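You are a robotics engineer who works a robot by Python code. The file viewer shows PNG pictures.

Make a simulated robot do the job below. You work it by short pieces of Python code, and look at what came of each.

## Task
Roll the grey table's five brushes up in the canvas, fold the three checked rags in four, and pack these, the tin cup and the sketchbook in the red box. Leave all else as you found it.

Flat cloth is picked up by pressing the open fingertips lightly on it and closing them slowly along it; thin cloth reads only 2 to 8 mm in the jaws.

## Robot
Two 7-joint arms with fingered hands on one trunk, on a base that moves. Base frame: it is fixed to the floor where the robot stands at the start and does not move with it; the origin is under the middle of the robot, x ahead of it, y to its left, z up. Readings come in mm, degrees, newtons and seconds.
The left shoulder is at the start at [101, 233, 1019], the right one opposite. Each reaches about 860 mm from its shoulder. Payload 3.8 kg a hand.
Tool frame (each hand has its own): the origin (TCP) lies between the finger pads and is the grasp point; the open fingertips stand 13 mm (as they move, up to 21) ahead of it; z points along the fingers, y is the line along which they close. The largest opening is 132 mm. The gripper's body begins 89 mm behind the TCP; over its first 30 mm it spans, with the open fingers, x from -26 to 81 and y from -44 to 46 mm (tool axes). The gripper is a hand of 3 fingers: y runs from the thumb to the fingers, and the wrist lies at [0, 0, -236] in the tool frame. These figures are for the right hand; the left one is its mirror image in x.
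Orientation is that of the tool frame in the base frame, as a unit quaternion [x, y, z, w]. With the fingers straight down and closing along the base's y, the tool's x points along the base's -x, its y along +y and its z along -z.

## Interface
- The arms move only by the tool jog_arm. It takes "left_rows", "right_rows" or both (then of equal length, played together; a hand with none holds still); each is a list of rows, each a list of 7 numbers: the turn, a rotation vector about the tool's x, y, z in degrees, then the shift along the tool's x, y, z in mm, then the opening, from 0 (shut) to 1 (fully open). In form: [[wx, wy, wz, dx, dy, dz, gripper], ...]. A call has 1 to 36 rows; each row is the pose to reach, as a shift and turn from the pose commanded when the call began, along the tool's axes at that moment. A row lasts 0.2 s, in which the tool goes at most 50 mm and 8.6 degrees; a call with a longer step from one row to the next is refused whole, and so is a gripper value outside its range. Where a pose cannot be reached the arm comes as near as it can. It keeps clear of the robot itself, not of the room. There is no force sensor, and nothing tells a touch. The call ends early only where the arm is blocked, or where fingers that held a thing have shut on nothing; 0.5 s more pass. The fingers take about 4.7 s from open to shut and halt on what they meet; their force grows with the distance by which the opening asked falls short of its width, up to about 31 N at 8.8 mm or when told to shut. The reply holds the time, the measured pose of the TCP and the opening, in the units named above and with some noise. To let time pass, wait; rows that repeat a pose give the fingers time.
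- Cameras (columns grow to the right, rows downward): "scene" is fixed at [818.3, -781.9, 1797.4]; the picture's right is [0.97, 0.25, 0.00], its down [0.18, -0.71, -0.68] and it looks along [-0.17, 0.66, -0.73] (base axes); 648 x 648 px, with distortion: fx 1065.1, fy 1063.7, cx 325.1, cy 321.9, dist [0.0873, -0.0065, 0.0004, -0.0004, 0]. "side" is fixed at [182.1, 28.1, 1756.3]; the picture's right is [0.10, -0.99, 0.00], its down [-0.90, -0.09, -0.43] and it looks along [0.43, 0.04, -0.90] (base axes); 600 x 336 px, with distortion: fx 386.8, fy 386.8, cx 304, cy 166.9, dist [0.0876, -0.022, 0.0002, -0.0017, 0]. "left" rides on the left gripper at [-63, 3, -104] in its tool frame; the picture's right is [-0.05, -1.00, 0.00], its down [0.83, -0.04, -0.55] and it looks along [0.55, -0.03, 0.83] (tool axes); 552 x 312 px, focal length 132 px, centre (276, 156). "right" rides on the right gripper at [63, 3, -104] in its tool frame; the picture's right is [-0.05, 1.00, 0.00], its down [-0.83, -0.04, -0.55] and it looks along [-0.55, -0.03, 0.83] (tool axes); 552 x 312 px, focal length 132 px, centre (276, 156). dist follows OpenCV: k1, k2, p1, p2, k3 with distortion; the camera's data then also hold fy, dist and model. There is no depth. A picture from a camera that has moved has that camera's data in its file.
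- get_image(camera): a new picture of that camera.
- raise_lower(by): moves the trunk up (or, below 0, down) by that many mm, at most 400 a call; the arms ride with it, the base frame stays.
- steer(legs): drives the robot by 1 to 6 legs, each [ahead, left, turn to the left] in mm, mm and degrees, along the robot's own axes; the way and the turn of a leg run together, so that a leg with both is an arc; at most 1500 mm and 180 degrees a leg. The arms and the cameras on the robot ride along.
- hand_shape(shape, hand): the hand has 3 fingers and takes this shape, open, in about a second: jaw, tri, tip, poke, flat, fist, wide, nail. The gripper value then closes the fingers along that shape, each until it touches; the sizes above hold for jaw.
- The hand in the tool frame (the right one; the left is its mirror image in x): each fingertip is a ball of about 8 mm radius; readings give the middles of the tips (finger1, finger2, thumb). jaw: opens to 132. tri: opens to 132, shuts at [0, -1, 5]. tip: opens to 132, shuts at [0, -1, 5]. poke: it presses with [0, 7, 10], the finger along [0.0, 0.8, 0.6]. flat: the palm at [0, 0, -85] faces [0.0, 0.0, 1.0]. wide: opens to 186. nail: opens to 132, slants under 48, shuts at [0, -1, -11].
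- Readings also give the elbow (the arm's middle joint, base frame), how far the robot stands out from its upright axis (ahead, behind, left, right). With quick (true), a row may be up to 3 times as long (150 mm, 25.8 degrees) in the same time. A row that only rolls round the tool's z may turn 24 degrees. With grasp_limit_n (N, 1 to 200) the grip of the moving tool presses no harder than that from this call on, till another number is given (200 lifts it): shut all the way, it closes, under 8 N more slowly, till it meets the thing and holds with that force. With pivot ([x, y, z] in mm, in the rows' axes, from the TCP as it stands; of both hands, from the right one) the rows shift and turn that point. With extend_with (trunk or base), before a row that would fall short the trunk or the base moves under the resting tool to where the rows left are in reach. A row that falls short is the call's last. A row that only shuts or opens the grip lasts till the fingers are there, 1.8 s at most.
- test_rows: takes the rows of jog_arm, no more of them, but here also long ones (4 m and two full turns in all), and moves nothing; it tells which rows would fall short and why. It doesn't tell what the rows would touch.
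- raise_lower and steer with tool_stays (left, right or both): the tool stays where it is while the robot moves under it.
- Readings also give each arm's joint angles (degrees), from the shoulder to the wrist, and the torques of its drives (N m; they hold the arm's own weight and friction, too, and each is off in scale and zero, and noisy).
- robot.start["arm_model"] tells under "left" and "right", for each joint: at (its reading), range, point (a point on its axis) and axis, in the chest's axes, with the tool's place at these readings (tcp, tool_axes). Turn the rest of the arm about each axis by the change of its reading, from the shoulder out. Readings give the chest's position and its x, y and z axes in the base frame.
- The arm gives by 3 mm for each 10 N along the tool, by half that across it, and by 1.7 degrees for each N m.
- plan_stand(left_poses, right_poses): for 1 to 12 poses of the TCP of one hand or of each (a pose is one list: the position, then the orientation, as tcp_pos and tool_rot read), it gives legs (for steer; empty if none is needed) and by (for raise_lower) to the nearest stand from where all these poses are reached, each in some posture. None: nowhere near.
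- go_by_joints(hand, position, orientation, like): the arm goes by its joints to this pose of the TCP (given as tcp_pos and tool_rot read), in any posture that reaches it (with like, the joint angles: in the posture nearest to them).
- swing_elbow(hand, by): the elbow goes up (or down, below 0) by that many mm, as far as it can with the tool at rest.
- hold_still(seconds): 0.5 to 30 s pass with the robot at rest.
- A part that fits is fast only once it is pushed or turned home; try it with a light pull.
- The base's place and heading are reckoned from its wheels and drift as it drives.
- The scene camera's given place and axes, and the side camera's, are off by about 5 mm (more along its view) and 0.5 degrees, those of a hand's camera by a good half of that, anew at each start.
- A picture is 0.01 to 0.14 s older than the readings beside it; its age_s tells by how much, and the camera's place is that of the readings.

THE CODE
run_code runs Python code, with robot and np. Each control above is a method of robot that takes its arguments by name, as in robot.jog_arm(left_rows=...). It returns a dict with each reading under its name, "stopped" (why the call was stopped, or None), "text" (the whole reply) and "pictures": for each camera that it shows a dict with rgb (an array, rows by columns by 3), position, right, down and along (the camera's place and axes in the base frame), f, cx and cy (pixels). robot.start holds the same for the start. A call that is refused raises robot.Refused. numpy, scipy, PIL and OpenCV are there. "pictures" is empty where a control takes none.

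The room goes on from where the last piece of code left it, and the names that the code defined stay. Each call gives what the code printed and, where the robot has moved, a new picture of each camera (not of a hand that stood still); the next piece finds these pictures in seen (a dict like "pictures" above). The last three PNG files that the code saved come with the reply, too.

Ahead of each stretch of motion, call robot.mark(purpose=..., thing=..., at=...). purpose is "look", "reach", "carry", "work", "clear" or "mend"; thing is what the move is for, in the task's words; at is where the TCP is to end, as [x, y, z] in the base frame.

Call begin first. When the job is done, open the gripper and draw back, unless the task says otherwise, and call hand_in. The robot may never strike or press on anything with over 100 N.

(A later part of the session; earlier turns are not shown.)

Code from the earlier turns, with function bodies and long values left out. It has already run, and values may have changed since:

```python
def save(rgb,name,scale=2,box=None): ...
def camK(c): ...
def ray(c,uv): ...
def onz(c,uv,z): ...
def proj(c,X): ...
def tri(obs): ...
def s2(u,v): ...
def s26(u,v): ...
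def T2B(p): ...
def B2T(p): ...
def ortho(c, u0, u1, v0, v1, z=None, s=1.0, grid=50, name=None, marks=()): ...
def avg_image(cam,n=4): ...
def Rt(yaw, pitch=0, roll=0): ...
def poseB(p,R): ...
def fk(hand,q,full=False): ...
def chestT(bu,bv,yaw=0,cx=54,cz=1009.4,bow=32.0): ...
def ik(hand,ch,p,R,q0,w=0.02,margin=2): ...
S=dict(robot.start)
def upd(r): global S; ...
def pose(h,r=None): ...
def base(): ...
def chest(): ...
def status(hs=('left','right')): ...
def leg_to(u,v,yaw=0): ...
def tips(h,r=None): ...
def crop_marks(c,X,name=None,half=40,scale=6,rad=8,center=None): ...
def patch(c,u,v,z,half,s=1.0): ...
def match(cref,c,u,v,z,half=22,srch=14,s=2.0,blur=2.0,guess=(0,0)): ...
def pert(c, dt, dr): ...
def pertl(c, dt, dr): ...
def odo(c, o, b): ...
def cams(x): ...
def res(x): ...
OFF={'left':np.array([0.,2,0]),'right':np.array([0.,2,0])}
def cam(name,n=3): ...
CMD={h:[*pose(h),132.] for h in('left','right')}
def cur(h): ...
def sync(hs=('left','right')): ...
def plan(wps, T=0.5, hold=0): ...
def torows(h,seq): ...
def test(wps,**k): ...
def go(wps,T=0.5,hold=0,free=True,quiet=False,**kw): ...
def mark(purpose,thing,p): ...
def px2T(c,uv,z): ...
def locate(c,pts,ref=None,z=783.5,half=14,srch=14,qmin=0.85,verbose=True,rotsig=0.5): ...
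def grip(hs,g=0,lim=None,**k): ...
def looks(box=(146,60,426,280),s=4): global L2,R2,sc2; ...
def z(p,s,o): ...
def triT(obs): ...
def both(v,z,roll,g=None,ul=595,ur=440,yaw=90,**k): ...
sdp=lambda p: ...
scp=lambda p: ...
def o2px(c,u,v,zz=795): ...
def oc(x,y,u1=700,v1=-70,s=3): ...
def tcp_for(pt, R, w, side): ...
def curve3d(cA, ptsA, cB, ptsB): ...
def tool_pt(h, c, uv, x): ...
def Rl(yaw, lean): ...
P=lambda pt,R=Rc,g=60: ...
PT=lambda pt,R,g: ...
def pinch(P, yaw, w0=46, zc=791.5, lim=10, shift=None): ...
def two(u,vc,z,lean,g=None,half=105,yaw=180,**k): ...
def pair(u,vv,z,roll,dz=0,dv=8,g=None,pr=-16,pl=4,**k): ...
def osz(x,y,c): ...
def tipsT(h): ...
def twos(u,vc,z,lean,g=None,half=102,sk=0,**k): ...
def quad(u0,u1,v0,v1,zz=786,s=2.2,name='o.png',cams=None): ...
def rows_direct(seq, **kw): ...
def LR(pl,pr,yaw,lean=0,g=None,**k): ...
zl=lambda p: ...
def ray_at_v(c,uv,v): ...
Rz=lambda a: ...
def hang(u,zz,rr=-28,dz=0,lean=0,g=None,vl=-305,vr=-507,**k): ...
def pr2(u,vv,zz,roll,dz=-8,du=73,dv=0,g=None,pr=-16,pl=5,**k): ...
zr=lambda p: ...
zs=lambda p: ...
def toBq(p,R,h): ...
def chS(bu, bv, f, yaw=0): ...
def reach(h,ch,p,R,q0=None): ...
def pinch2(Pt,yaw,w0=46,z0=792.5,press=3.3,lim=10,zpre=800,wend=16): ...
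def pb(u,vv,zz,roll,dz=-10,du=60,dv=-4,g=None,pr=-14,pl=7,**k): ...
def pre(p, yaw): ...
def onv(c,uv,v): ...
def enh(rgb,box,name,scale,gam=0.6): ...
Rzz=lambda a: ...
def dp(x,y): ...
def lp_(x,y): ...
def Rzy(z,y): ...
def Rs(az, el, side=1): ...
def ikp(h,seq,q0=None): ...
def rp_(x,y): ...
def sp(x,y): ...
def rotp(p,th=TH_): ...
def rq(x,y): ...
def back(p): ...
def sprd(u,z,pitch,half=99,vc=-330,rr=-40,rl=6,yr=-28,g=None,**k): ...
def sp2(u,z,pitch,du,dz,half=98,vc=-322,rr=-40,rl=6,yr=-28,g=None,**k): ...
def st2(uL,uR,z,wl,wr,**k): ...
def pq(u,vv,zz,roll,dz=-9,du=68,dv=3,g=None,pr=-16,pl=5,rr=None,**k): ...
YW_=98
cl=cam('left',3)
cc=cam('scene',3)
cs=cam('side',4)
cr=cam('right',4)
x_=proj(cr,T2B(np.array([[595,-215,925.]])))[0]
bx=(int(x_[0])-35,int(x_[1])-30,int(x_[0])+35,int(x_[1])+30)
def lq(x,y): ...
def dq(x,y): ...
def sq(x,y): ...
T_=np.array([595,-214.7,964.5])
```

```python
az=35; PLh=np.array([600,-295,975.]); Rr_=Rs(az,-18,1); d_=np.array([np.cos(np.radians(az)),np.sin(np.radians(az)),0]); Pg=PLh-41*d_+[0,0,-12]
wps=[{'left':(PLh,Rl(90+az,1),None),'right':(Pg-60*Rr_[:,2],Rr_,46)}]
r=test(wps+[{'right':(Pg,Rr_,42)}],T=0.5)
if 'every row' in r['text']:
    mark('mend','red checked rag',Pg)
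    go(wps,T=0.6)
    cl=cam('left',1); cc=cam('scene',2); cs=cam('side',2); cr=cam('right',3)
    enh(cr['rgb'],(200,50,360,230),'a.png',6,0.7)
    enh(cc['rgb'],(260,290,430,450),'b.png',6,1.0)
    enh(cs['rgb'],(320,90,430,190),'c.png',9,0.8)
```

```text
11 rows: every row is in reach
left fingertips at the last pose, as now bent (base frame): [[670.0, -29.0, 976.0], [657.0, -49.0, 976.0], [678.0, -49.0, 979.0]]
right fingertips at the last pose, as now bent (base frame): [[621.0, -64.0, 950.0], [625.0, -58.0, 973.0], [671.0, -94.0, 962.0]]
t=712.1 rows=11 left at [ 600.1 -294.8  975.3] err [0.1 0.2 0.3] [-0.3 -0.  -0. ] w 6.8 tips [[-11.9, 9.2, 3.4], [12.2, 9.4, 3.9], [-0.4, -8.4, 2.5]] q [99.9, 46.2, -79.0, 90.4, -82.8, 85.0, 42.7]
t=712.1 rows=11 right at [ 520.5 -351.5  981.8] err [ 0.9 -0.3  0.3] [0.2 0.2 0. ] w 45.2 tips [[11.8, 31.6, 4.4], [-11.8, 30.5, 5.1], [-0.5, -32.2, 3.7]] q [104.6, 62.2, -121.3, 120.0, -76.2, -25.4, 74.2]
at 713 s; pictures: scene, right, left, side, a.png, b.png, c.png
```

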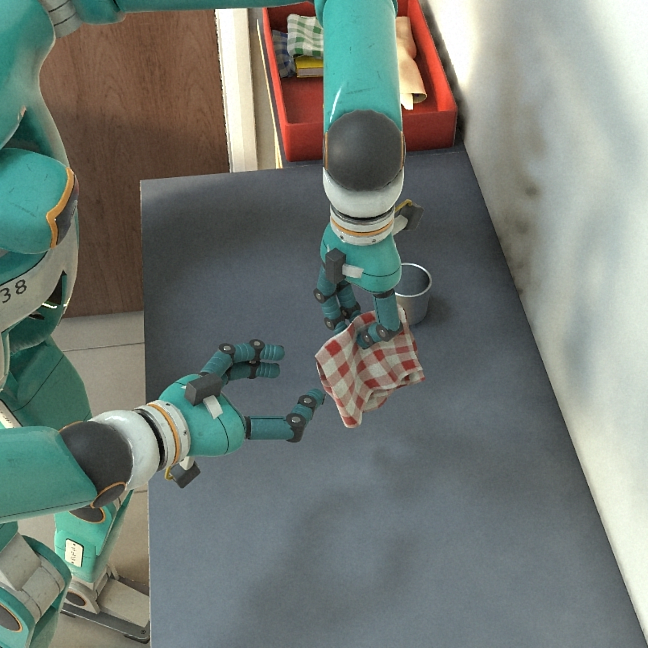

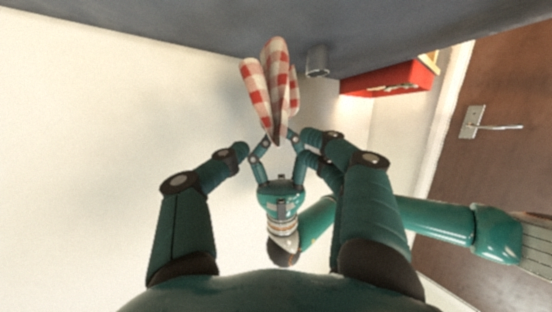

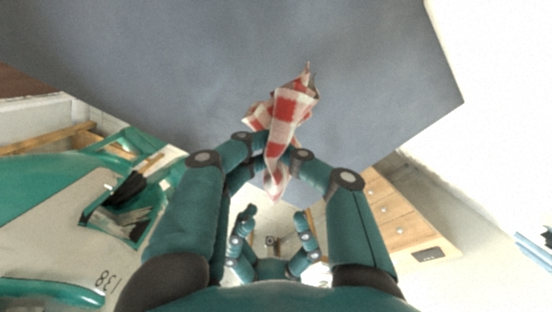

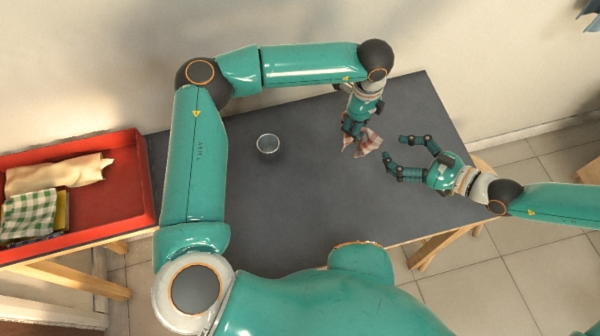

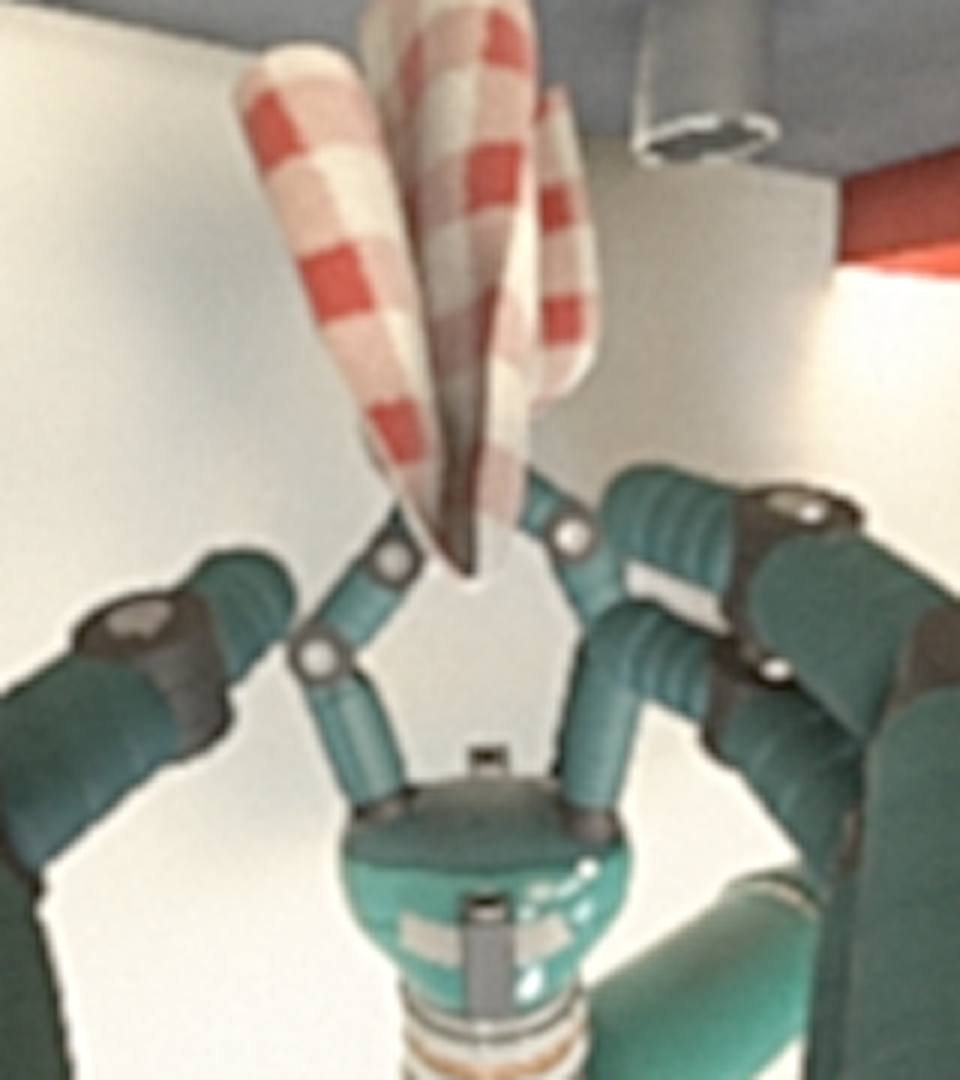

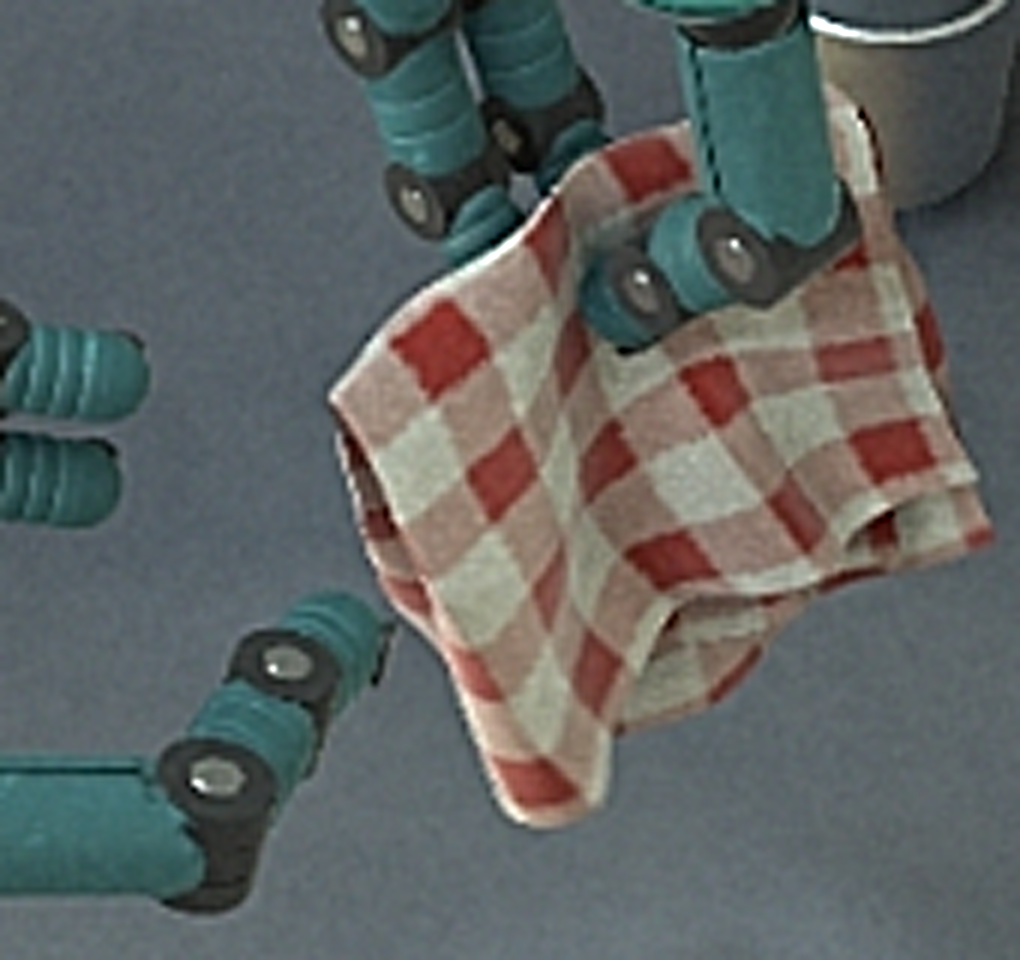

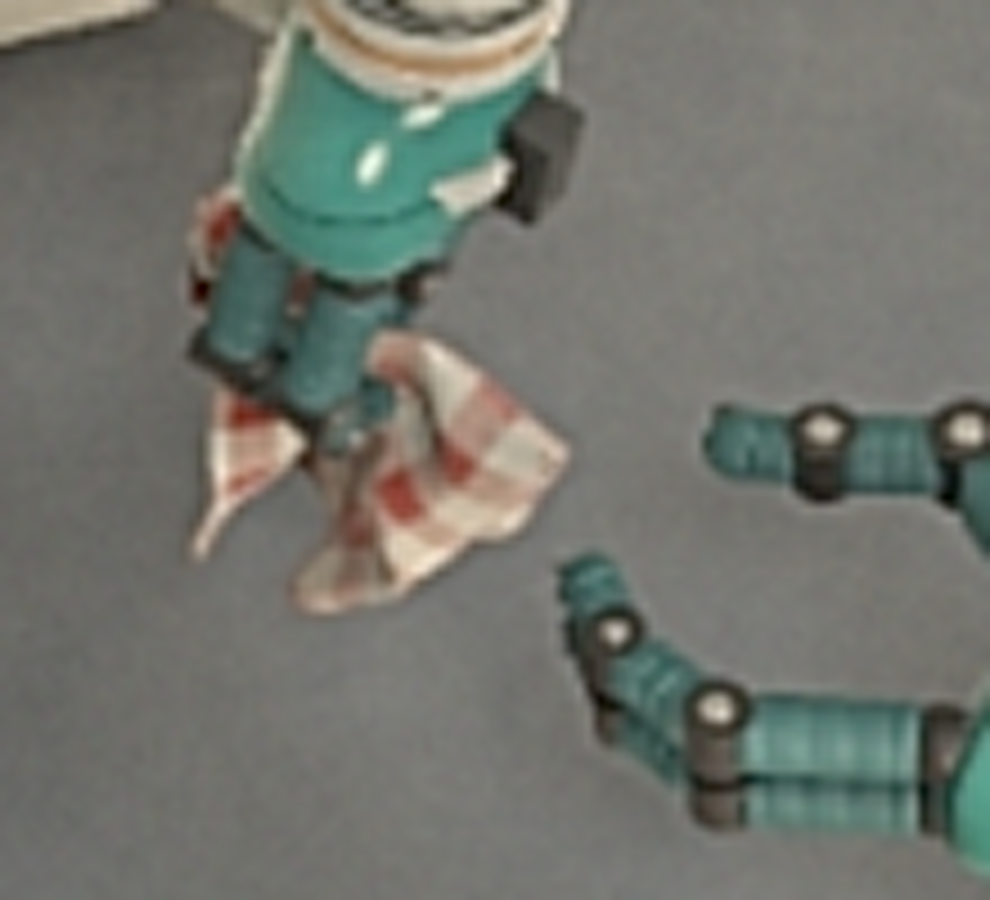

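```python
cl=cam('left',3); cr=cam('right',3); cs=cam('side',3)
def rq(x,y): return (200+x/6-.5,50+y/6-.5)
def dq(x,y): return (320+x/9-.5,90+y/9-.5)
def sq(x,y): return (260+x/6-.5,290+y/6-.5)
def lq(x,y): return (220+x/9-.5,50+y/9-.5)
enh(cl['rgb'],(220,50,340,170),'a.png',9,0.8)
enh(cr['rgb'],(230,25,320,155),'b.png',8,0.9)
enh(cs['rgb'],(332,105,392,165),'c.png',16,0.8)
def loc(p): return np.round(Rzz(-az)@(p-PLh))
for nm_,o in (('corner',[(cc,sq(330,398)),(cr,rq(470,580)),(cs,dq(570,455))]),('B',[(cr,rq(560,88)),(cs,dq(198,560))]),('B_l',[(cr,rq(560,88)),(cl,lq(330,470))]),('bend',[(cr,rq(595,350)),(cl,lq(205,630))]),
              ('red7',[(cr,rq(562,320)),(cs,dq(247,415))]),('red8',[(cr,rq(556,208)),(cs,dq(245,478))]),('redL',[(cl,lq(320,675)),(cs,dq(247,415))])):
    p_,e=triT(o);print(nm_,np.round(p_),loc(p_),e)
```

```text
corner [ 549. -329.  988.] [-62.   1.  13.] [3.1, 2.8, 2.3]
B [ 600. -260.  873.] [  20.   29. -102.] [0.9, 0.9]
B_l [ 598. -261.  873.] [  18.   29. -102.] [0.3, 0.3]
bend [ 590. -257.  938.] [ 13.  37. -37.] [0.1, 0.1]
red7 [ 604. -266.  933.] [ 20.  21. -42.] [8.4, 8.4]
red8 [ 601. -268.  905.] [ 16.  21. -70.] [6.8, 6.8]
redL [ 600. -268.  954.] [ 15.  22. -21.] [1.3, 1.3]
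at 713 s; pictures: a.png, b.png, c.png
```

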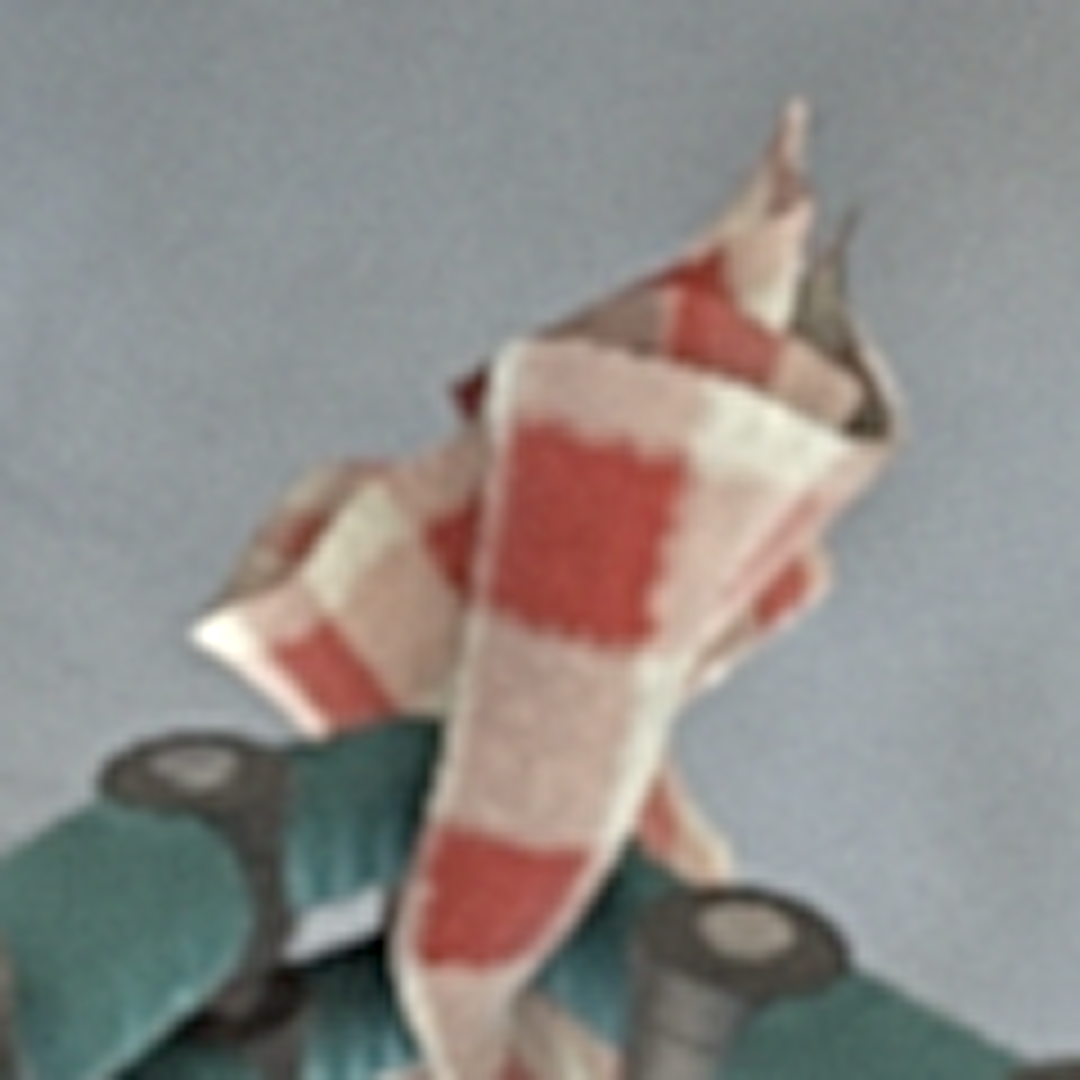

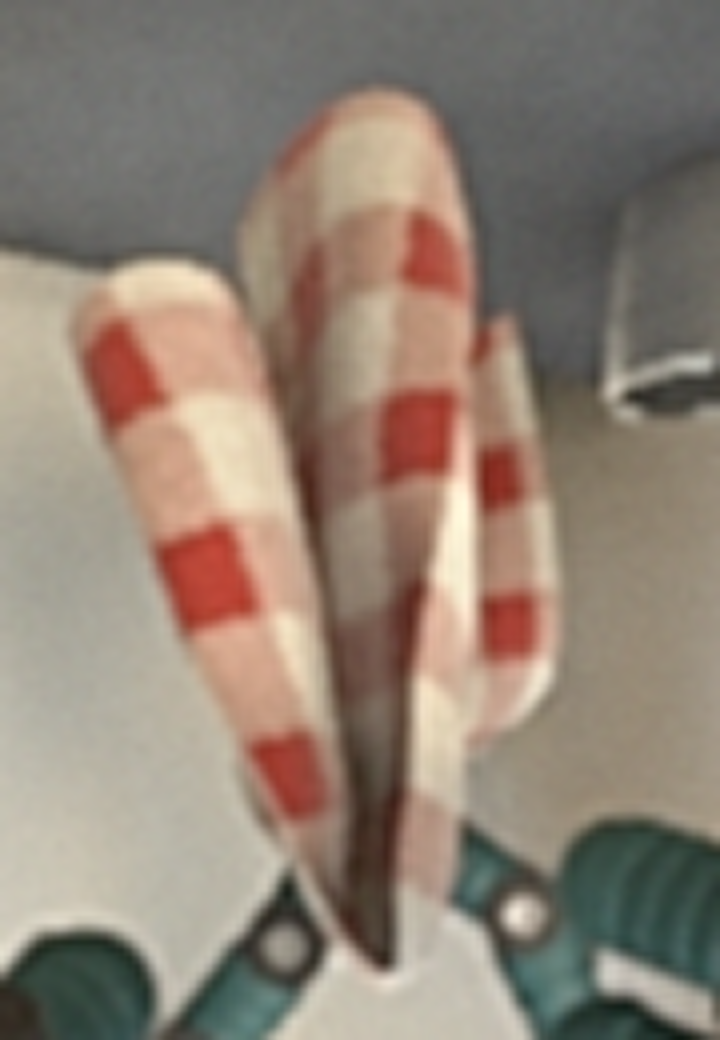

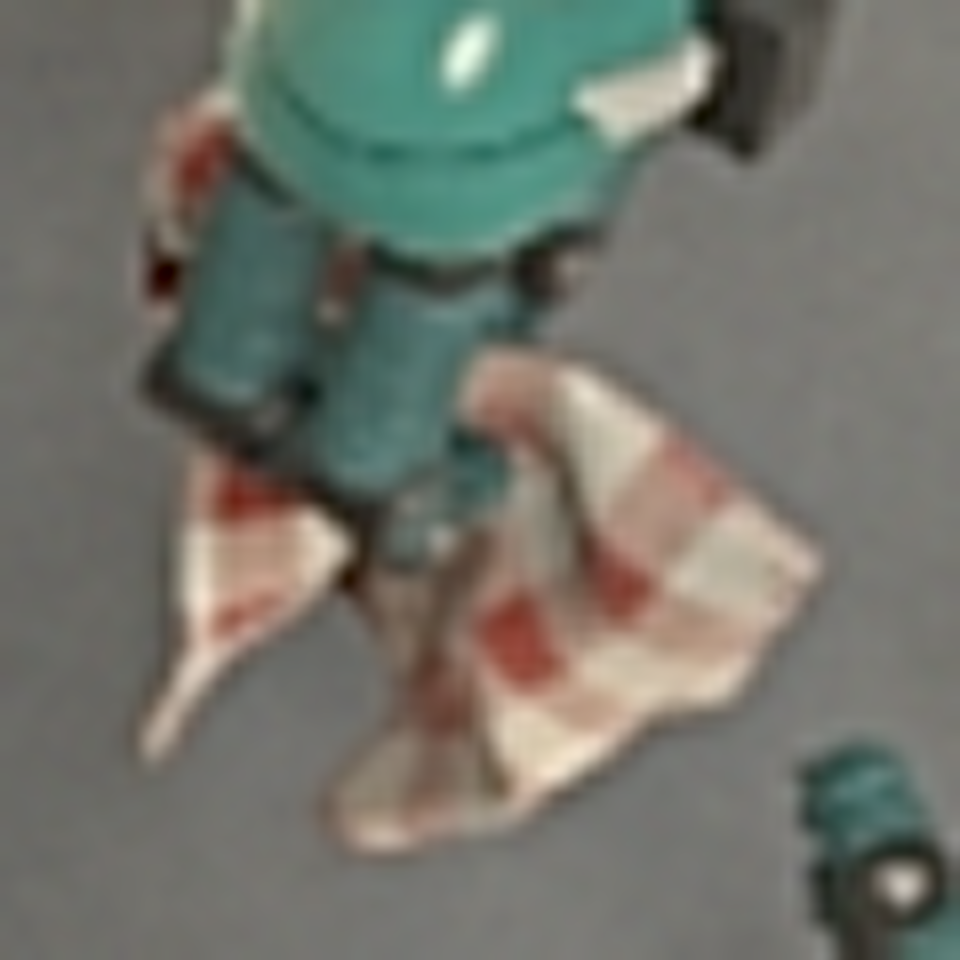

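```python
Pg=PLh+Rzz(az)@np.array([-43,1,-11.])
mark('mend','red checked rag',Pg)
go([{'right':(Pg,Rr_,42),'v':100},{'right':(Pg,Rr_,18)}],T=0.25)
grip('right',0,12)
if S['right_grip_width']>1.5:
    CMD['left'][2]=S['left_grip_width']
    go([{'left':(PLh+[0,0,2],Rl(90+az,1),34)}],T=0.1)
cl=cam('left',2); cr=cam('right',2); cs=cam('side',2); cc=cam('scene',2)
enh(cl['rgb'],(200,40,360,220),'a.png',6,0.8)
enh(cc['rgb'],(260,290,430,450),'b.png',6,1.0)
enh(cs['rgb'],(320,95,410,175),'c.png',11,0.8)
```

```text
t=715.7 rows=9 right at [ 564.3 -319.1  963.5] err [ 0.1 -0.3 -0.5] [0.1 0.3 0.1] w 14.1 tips [[12.2, 12.2, 4.7], [-12.2, 12.3, 4.7], [0.0, -11.7, 1.9]] q [103.5, 51.6, -119.4, 112.8, -67.4, -27.0, 69.7]
t=716.4 rows=1 right at [ 564.3 -319.2  963.5] err [ 0.1 -0.2 -0.4] [ 0.   0.3 -0.1] w 10.8 tips [[12.4, 9.4, 3.0], [-12.7, 9.2, 3.6], [0.2, -7.8, 1.1]] q [103.4, 51.6, -119.4, 112.8, -67.4, -27.0, 69.7]
t=718.8 rows=6 left at [ 600.2 -294.5  977.3] err [0.2 0.5 0.3] [-0.3 -0.  -0. ] w 33.4 tips [[-11.9, 24.9, 5.5], [12.0, 25.6, 4.8], [0.7, -26.0, 3.4]] q [100.1, 46.2, -78.9, 90.3, -82.7, 85.2, 42.6]
at 719 s; pictures: scene, right, left, side, a.png, b.png, c.png
```

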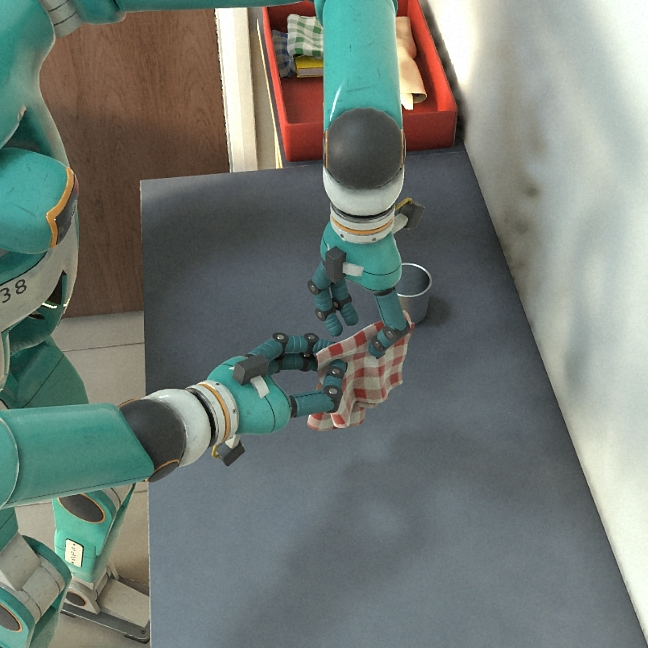

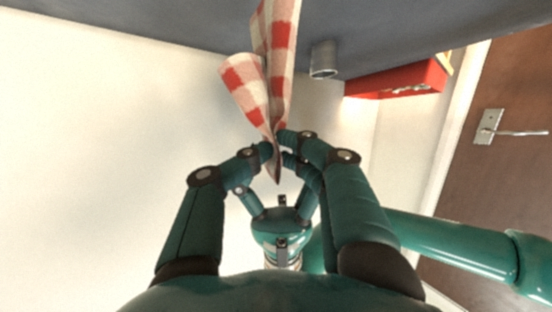

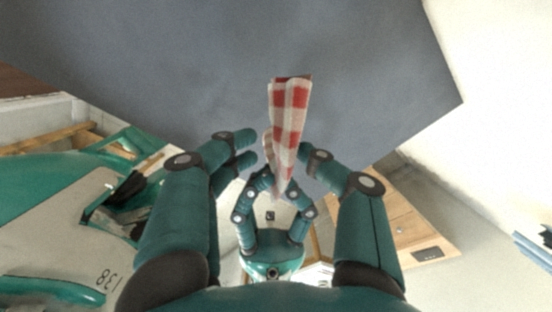

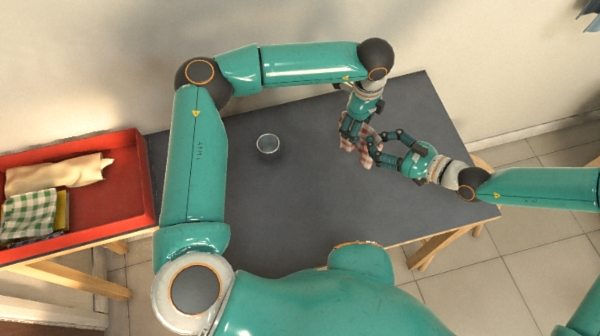

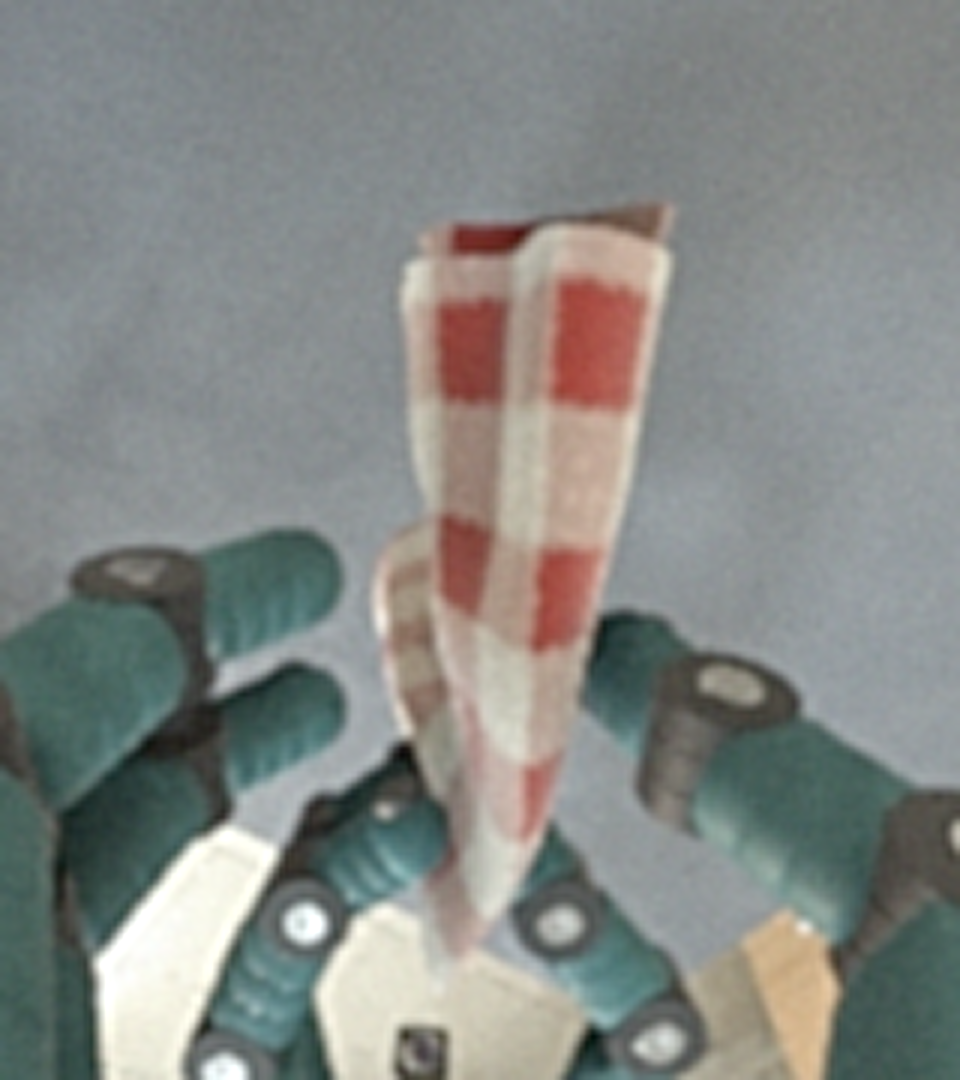

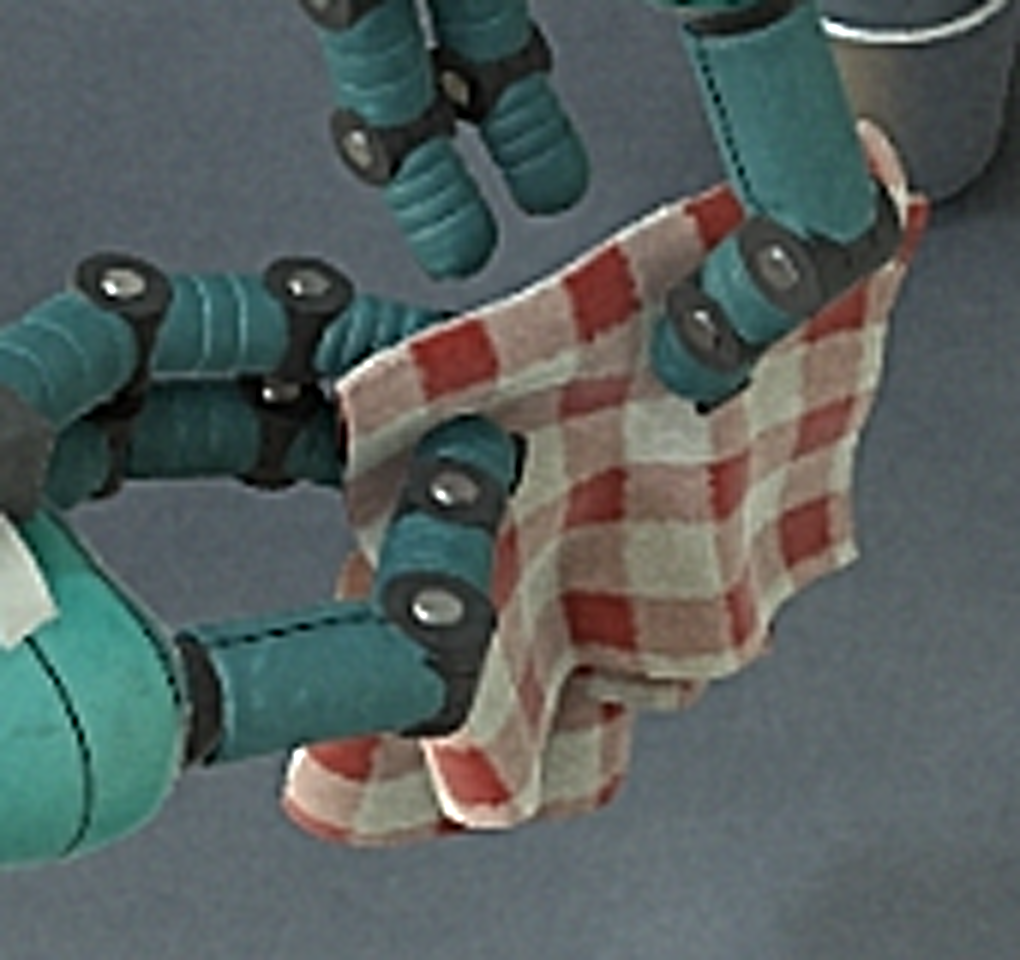

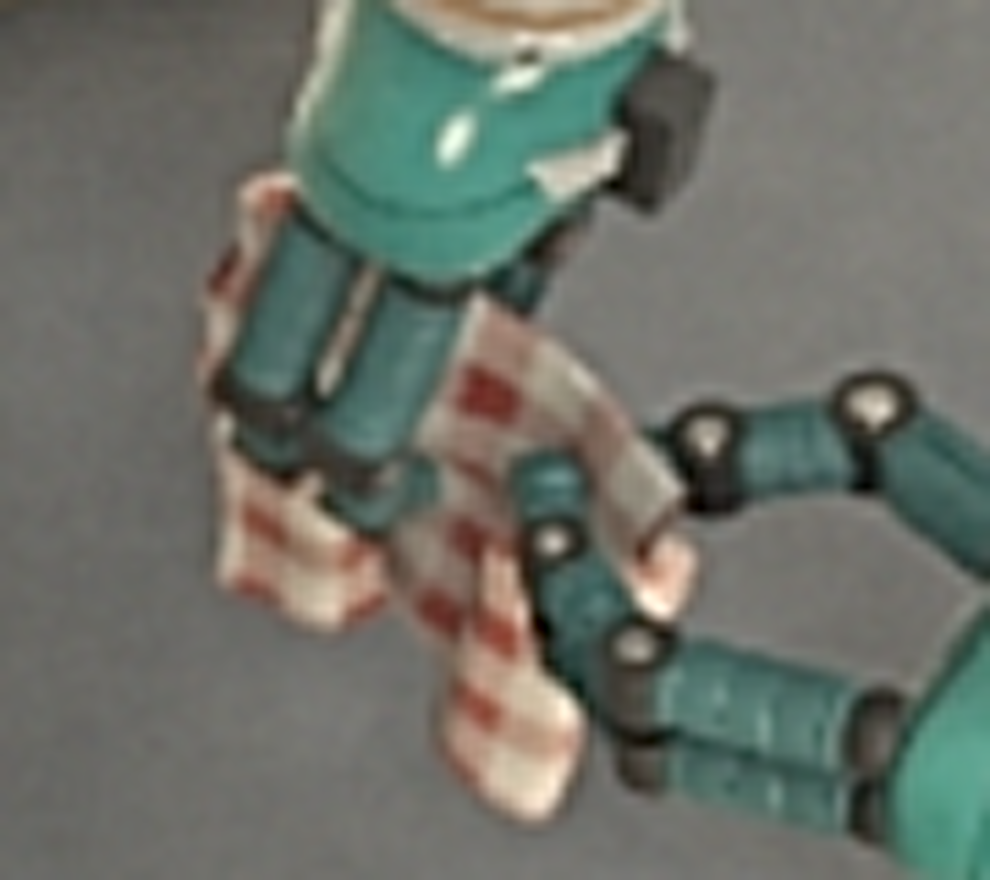

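```python
def lq(x,y): return (200+x/6-.5,40+y/6-.5)
def sq(x,y): return (260+x/6-.5,290+y/6-.5)
for nm_,o in (('row2',[(cc,sq(718,212)),(cl,lq(570,595))]),('row3',[(cc,sq(600,288)),(cl,lq(535,800))]),('end',[(cc,sq(922,200)),(cl,lq(668,205))])):
    p_,e=triT(o);print(nm_,np.round(p_),loc(p_),e)
print([loc(t) for t in tipsT('left')],[loc(t) for t in tipsT('right')])
```

```text
row2 [ 621. -295.  990.] [ 17. -12.  15.] [0.8, 0.8]
row3 [ 596. -312.  994.] [-13. -12.  19.] [0.8, 0.8]
end [ 661. -279.  970.] [ 59. -21.  -5.] [0.6, 0.6]
[array([12., 25., -4.]), array([-12.,  26.,  -3.]), array([ -0., -26.,  -1.])] [array([-43.,  10., -24.]), array([-36.,   9.,  -2.]), array([-41.,  -7., -12.])]
at 719 s; pictures: none, as the robot has not moved
```

```python
P2=PLh+Rzz(az)@np.array([3,-4,-2.])
mark('mend','red checked rag',P2)
go([{'left':(P2,Rl(90+az,0),18)}],T=0.1,free=False)
grip('left',0,12)
if S['left_grip_width']>2.5:
    CMD['right'][2]=S['right_grip_width']
    mark('clear','red checked rag',[400,-470,985])
    wps=[{'right':(Pg,Rr_,34)},{'right':(Pg-Rr_[:,2]*70,Rr_,42),'v':130},{'right':([420,-450,990],Rs(35,-45,1),42),'left':([603,-250,975],Rl(100,0),None),'v':170}]
    r=test(wps,T=0.35)
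    if 'every row' in r['text']: go(wps,T=0.35)
cl=cam('left',2); cr=cam('right',2); cs=cam('side',2); cc=cam('scene',2)
enh(cl['rgb'],(200,40,360,220),'a.png',6,0.8)
enh(cc['rgb'],(270,260,440,420),'b.png',6,1.0)
enh(cs['rgb'],(300,100,390,180),'c.png',11,0.8)
```

```text
t=720.5 rows=4 left at [ 604.7 -296.   972.7] err [-0.   0.6 -0.3] [0.1 0.1 0.1] w 19.8 tips [[-12.5, 16.6, 4.8], [11.6, 17.7, 5.6], [0.0, -17.5, 4.4]] q [99.8, 44.9, -79.2, 87.5, -82.1, 86.0, 40.9]
t=722.0 rows=1 left at [ 604.7 -296.   972.8] err [-0.   0.6 -0.2] [0.1 0.1 0.1] w 0.0 tips [[-12.0, 7.9, 7.2], [11.5, 6.1, 6.9], [-0.4, -9.9, 4.8]] q [99.8, 45.0, -79.2, 87.6, -82.1, 86.0, 40.9]
at 723 s; pictures: scene, left, side, a.png, b.png, c.png
```

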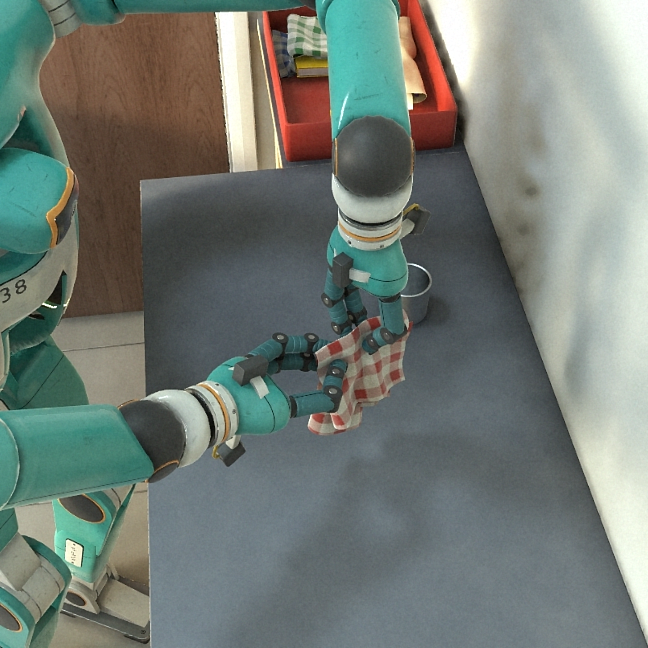

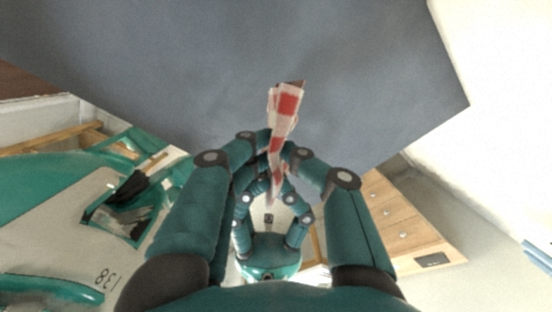

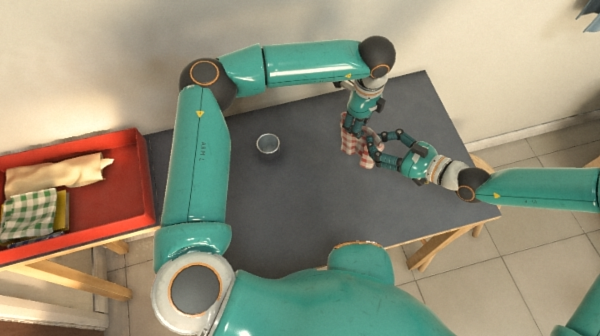

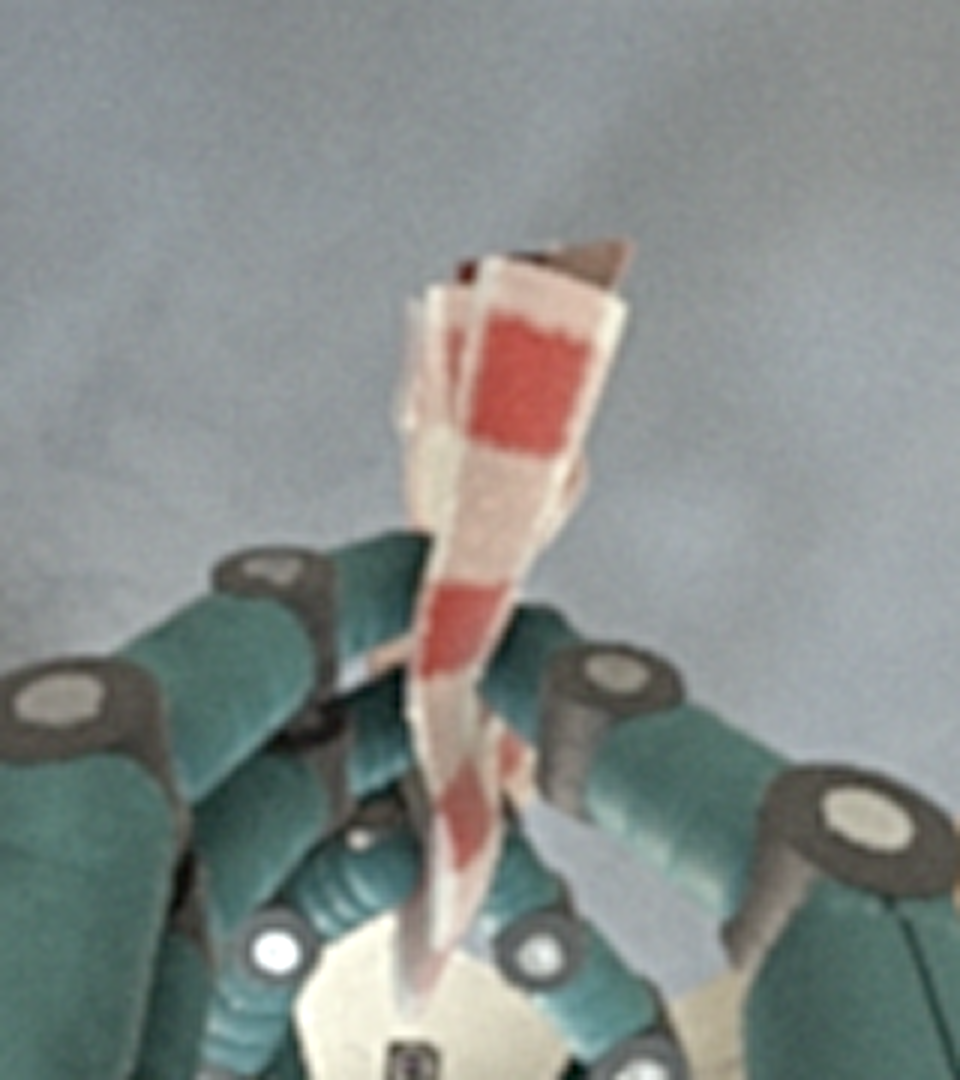

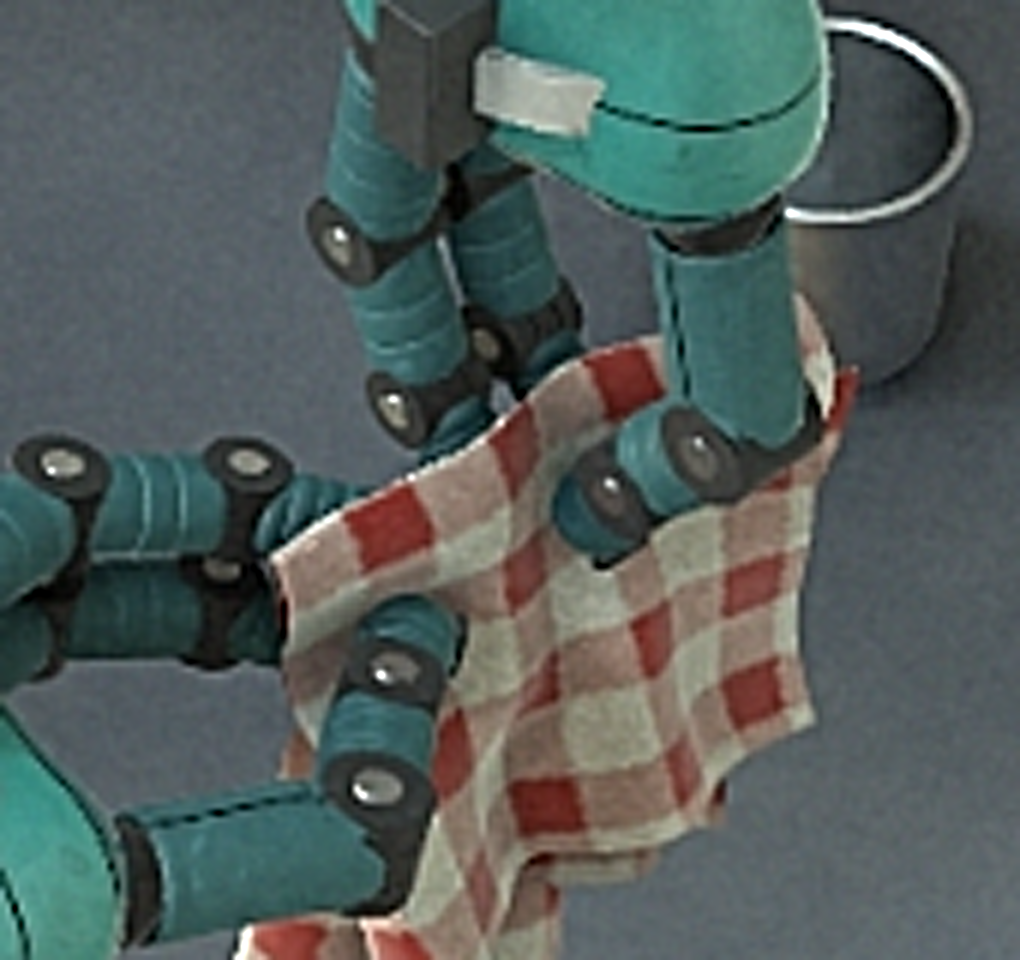

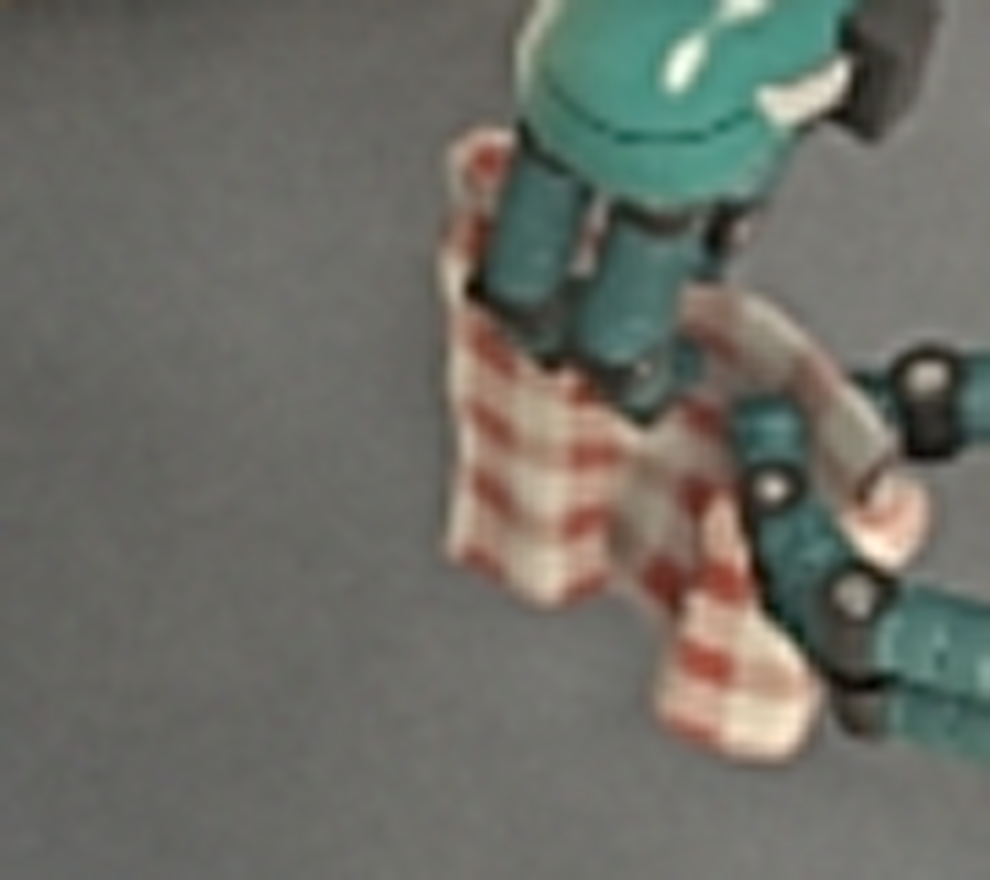

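```python
CMD['right'][2]=S['right_grip_width']
mark('clear','red checked rag',[420,-450,990])
wps=[{'right':(Pg,Rr_,34)},{'right':(Pg-Rr_[:,2]*70,Rr_,42),'v':130},{'right':([420,-450,990],Rs(35,-45,1),42),'left':([603,-230,978],Rl(96,0),None),'v':170}]
r=test(wps,T=0.35)
if 'every row' in r['text']: go(wps,T=0.45)
cl=cam('left',2); cr=cam('right',2); cs=cam('side',2); cc=cam('scene',2)
enh(cl['rgb'],(200,40,360,220),'a.png',6,0.8)
enh(cc['rgb'],(270,250,440,410),'b.png',6,1.0)
enh(cs['rgb'],(295,100,385,180),'c.png',11,0.8)
```

```text
13 rows: every row is in reach
left fingertips at the last pose, as now bent (base frame): [[657.0, 30.0, 976.0], [636.0, 17.0, 977.0], [655.0, 8.0, 978.0]]
right fingertips at the last pose, as now bent (base frame): [[547.0, -258.0, 979.0], [556.0, -243.0, 996.0], [566.0, -261.0, 989.0]]
t=727.8 rows=14 left at [ 603.5 -230.1  977.8] err [ 0.5 -0.1 -0.2] [-0.  -0.1 -0.1] w 0.0 tips [[-12.0, 7.9, 7.2], [11.8, 6.8, 5.9], [-0.4, -9.9, 4.8]] q [97.7, 56.6, -78.2, 101.5, -82.0, 85.4, 13.7]
t=727.8 rows=14 right at [ 419.2 -450.1  990.3] err [-0.8 -0.1  0.3] [ 0.1 -0.2 -0.1] w 39.7 tips [[12.5, 29.0, 5.7], [-11.8, 29.4, 6.1], [0.0, -30.7, 4.6]] q [90.8, 88.6, -90.4, 126.7, -70.1, 27.0, 66.2]
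at 728 s; pictures: scene, right, left, side, a.png, b.png, c.png
```

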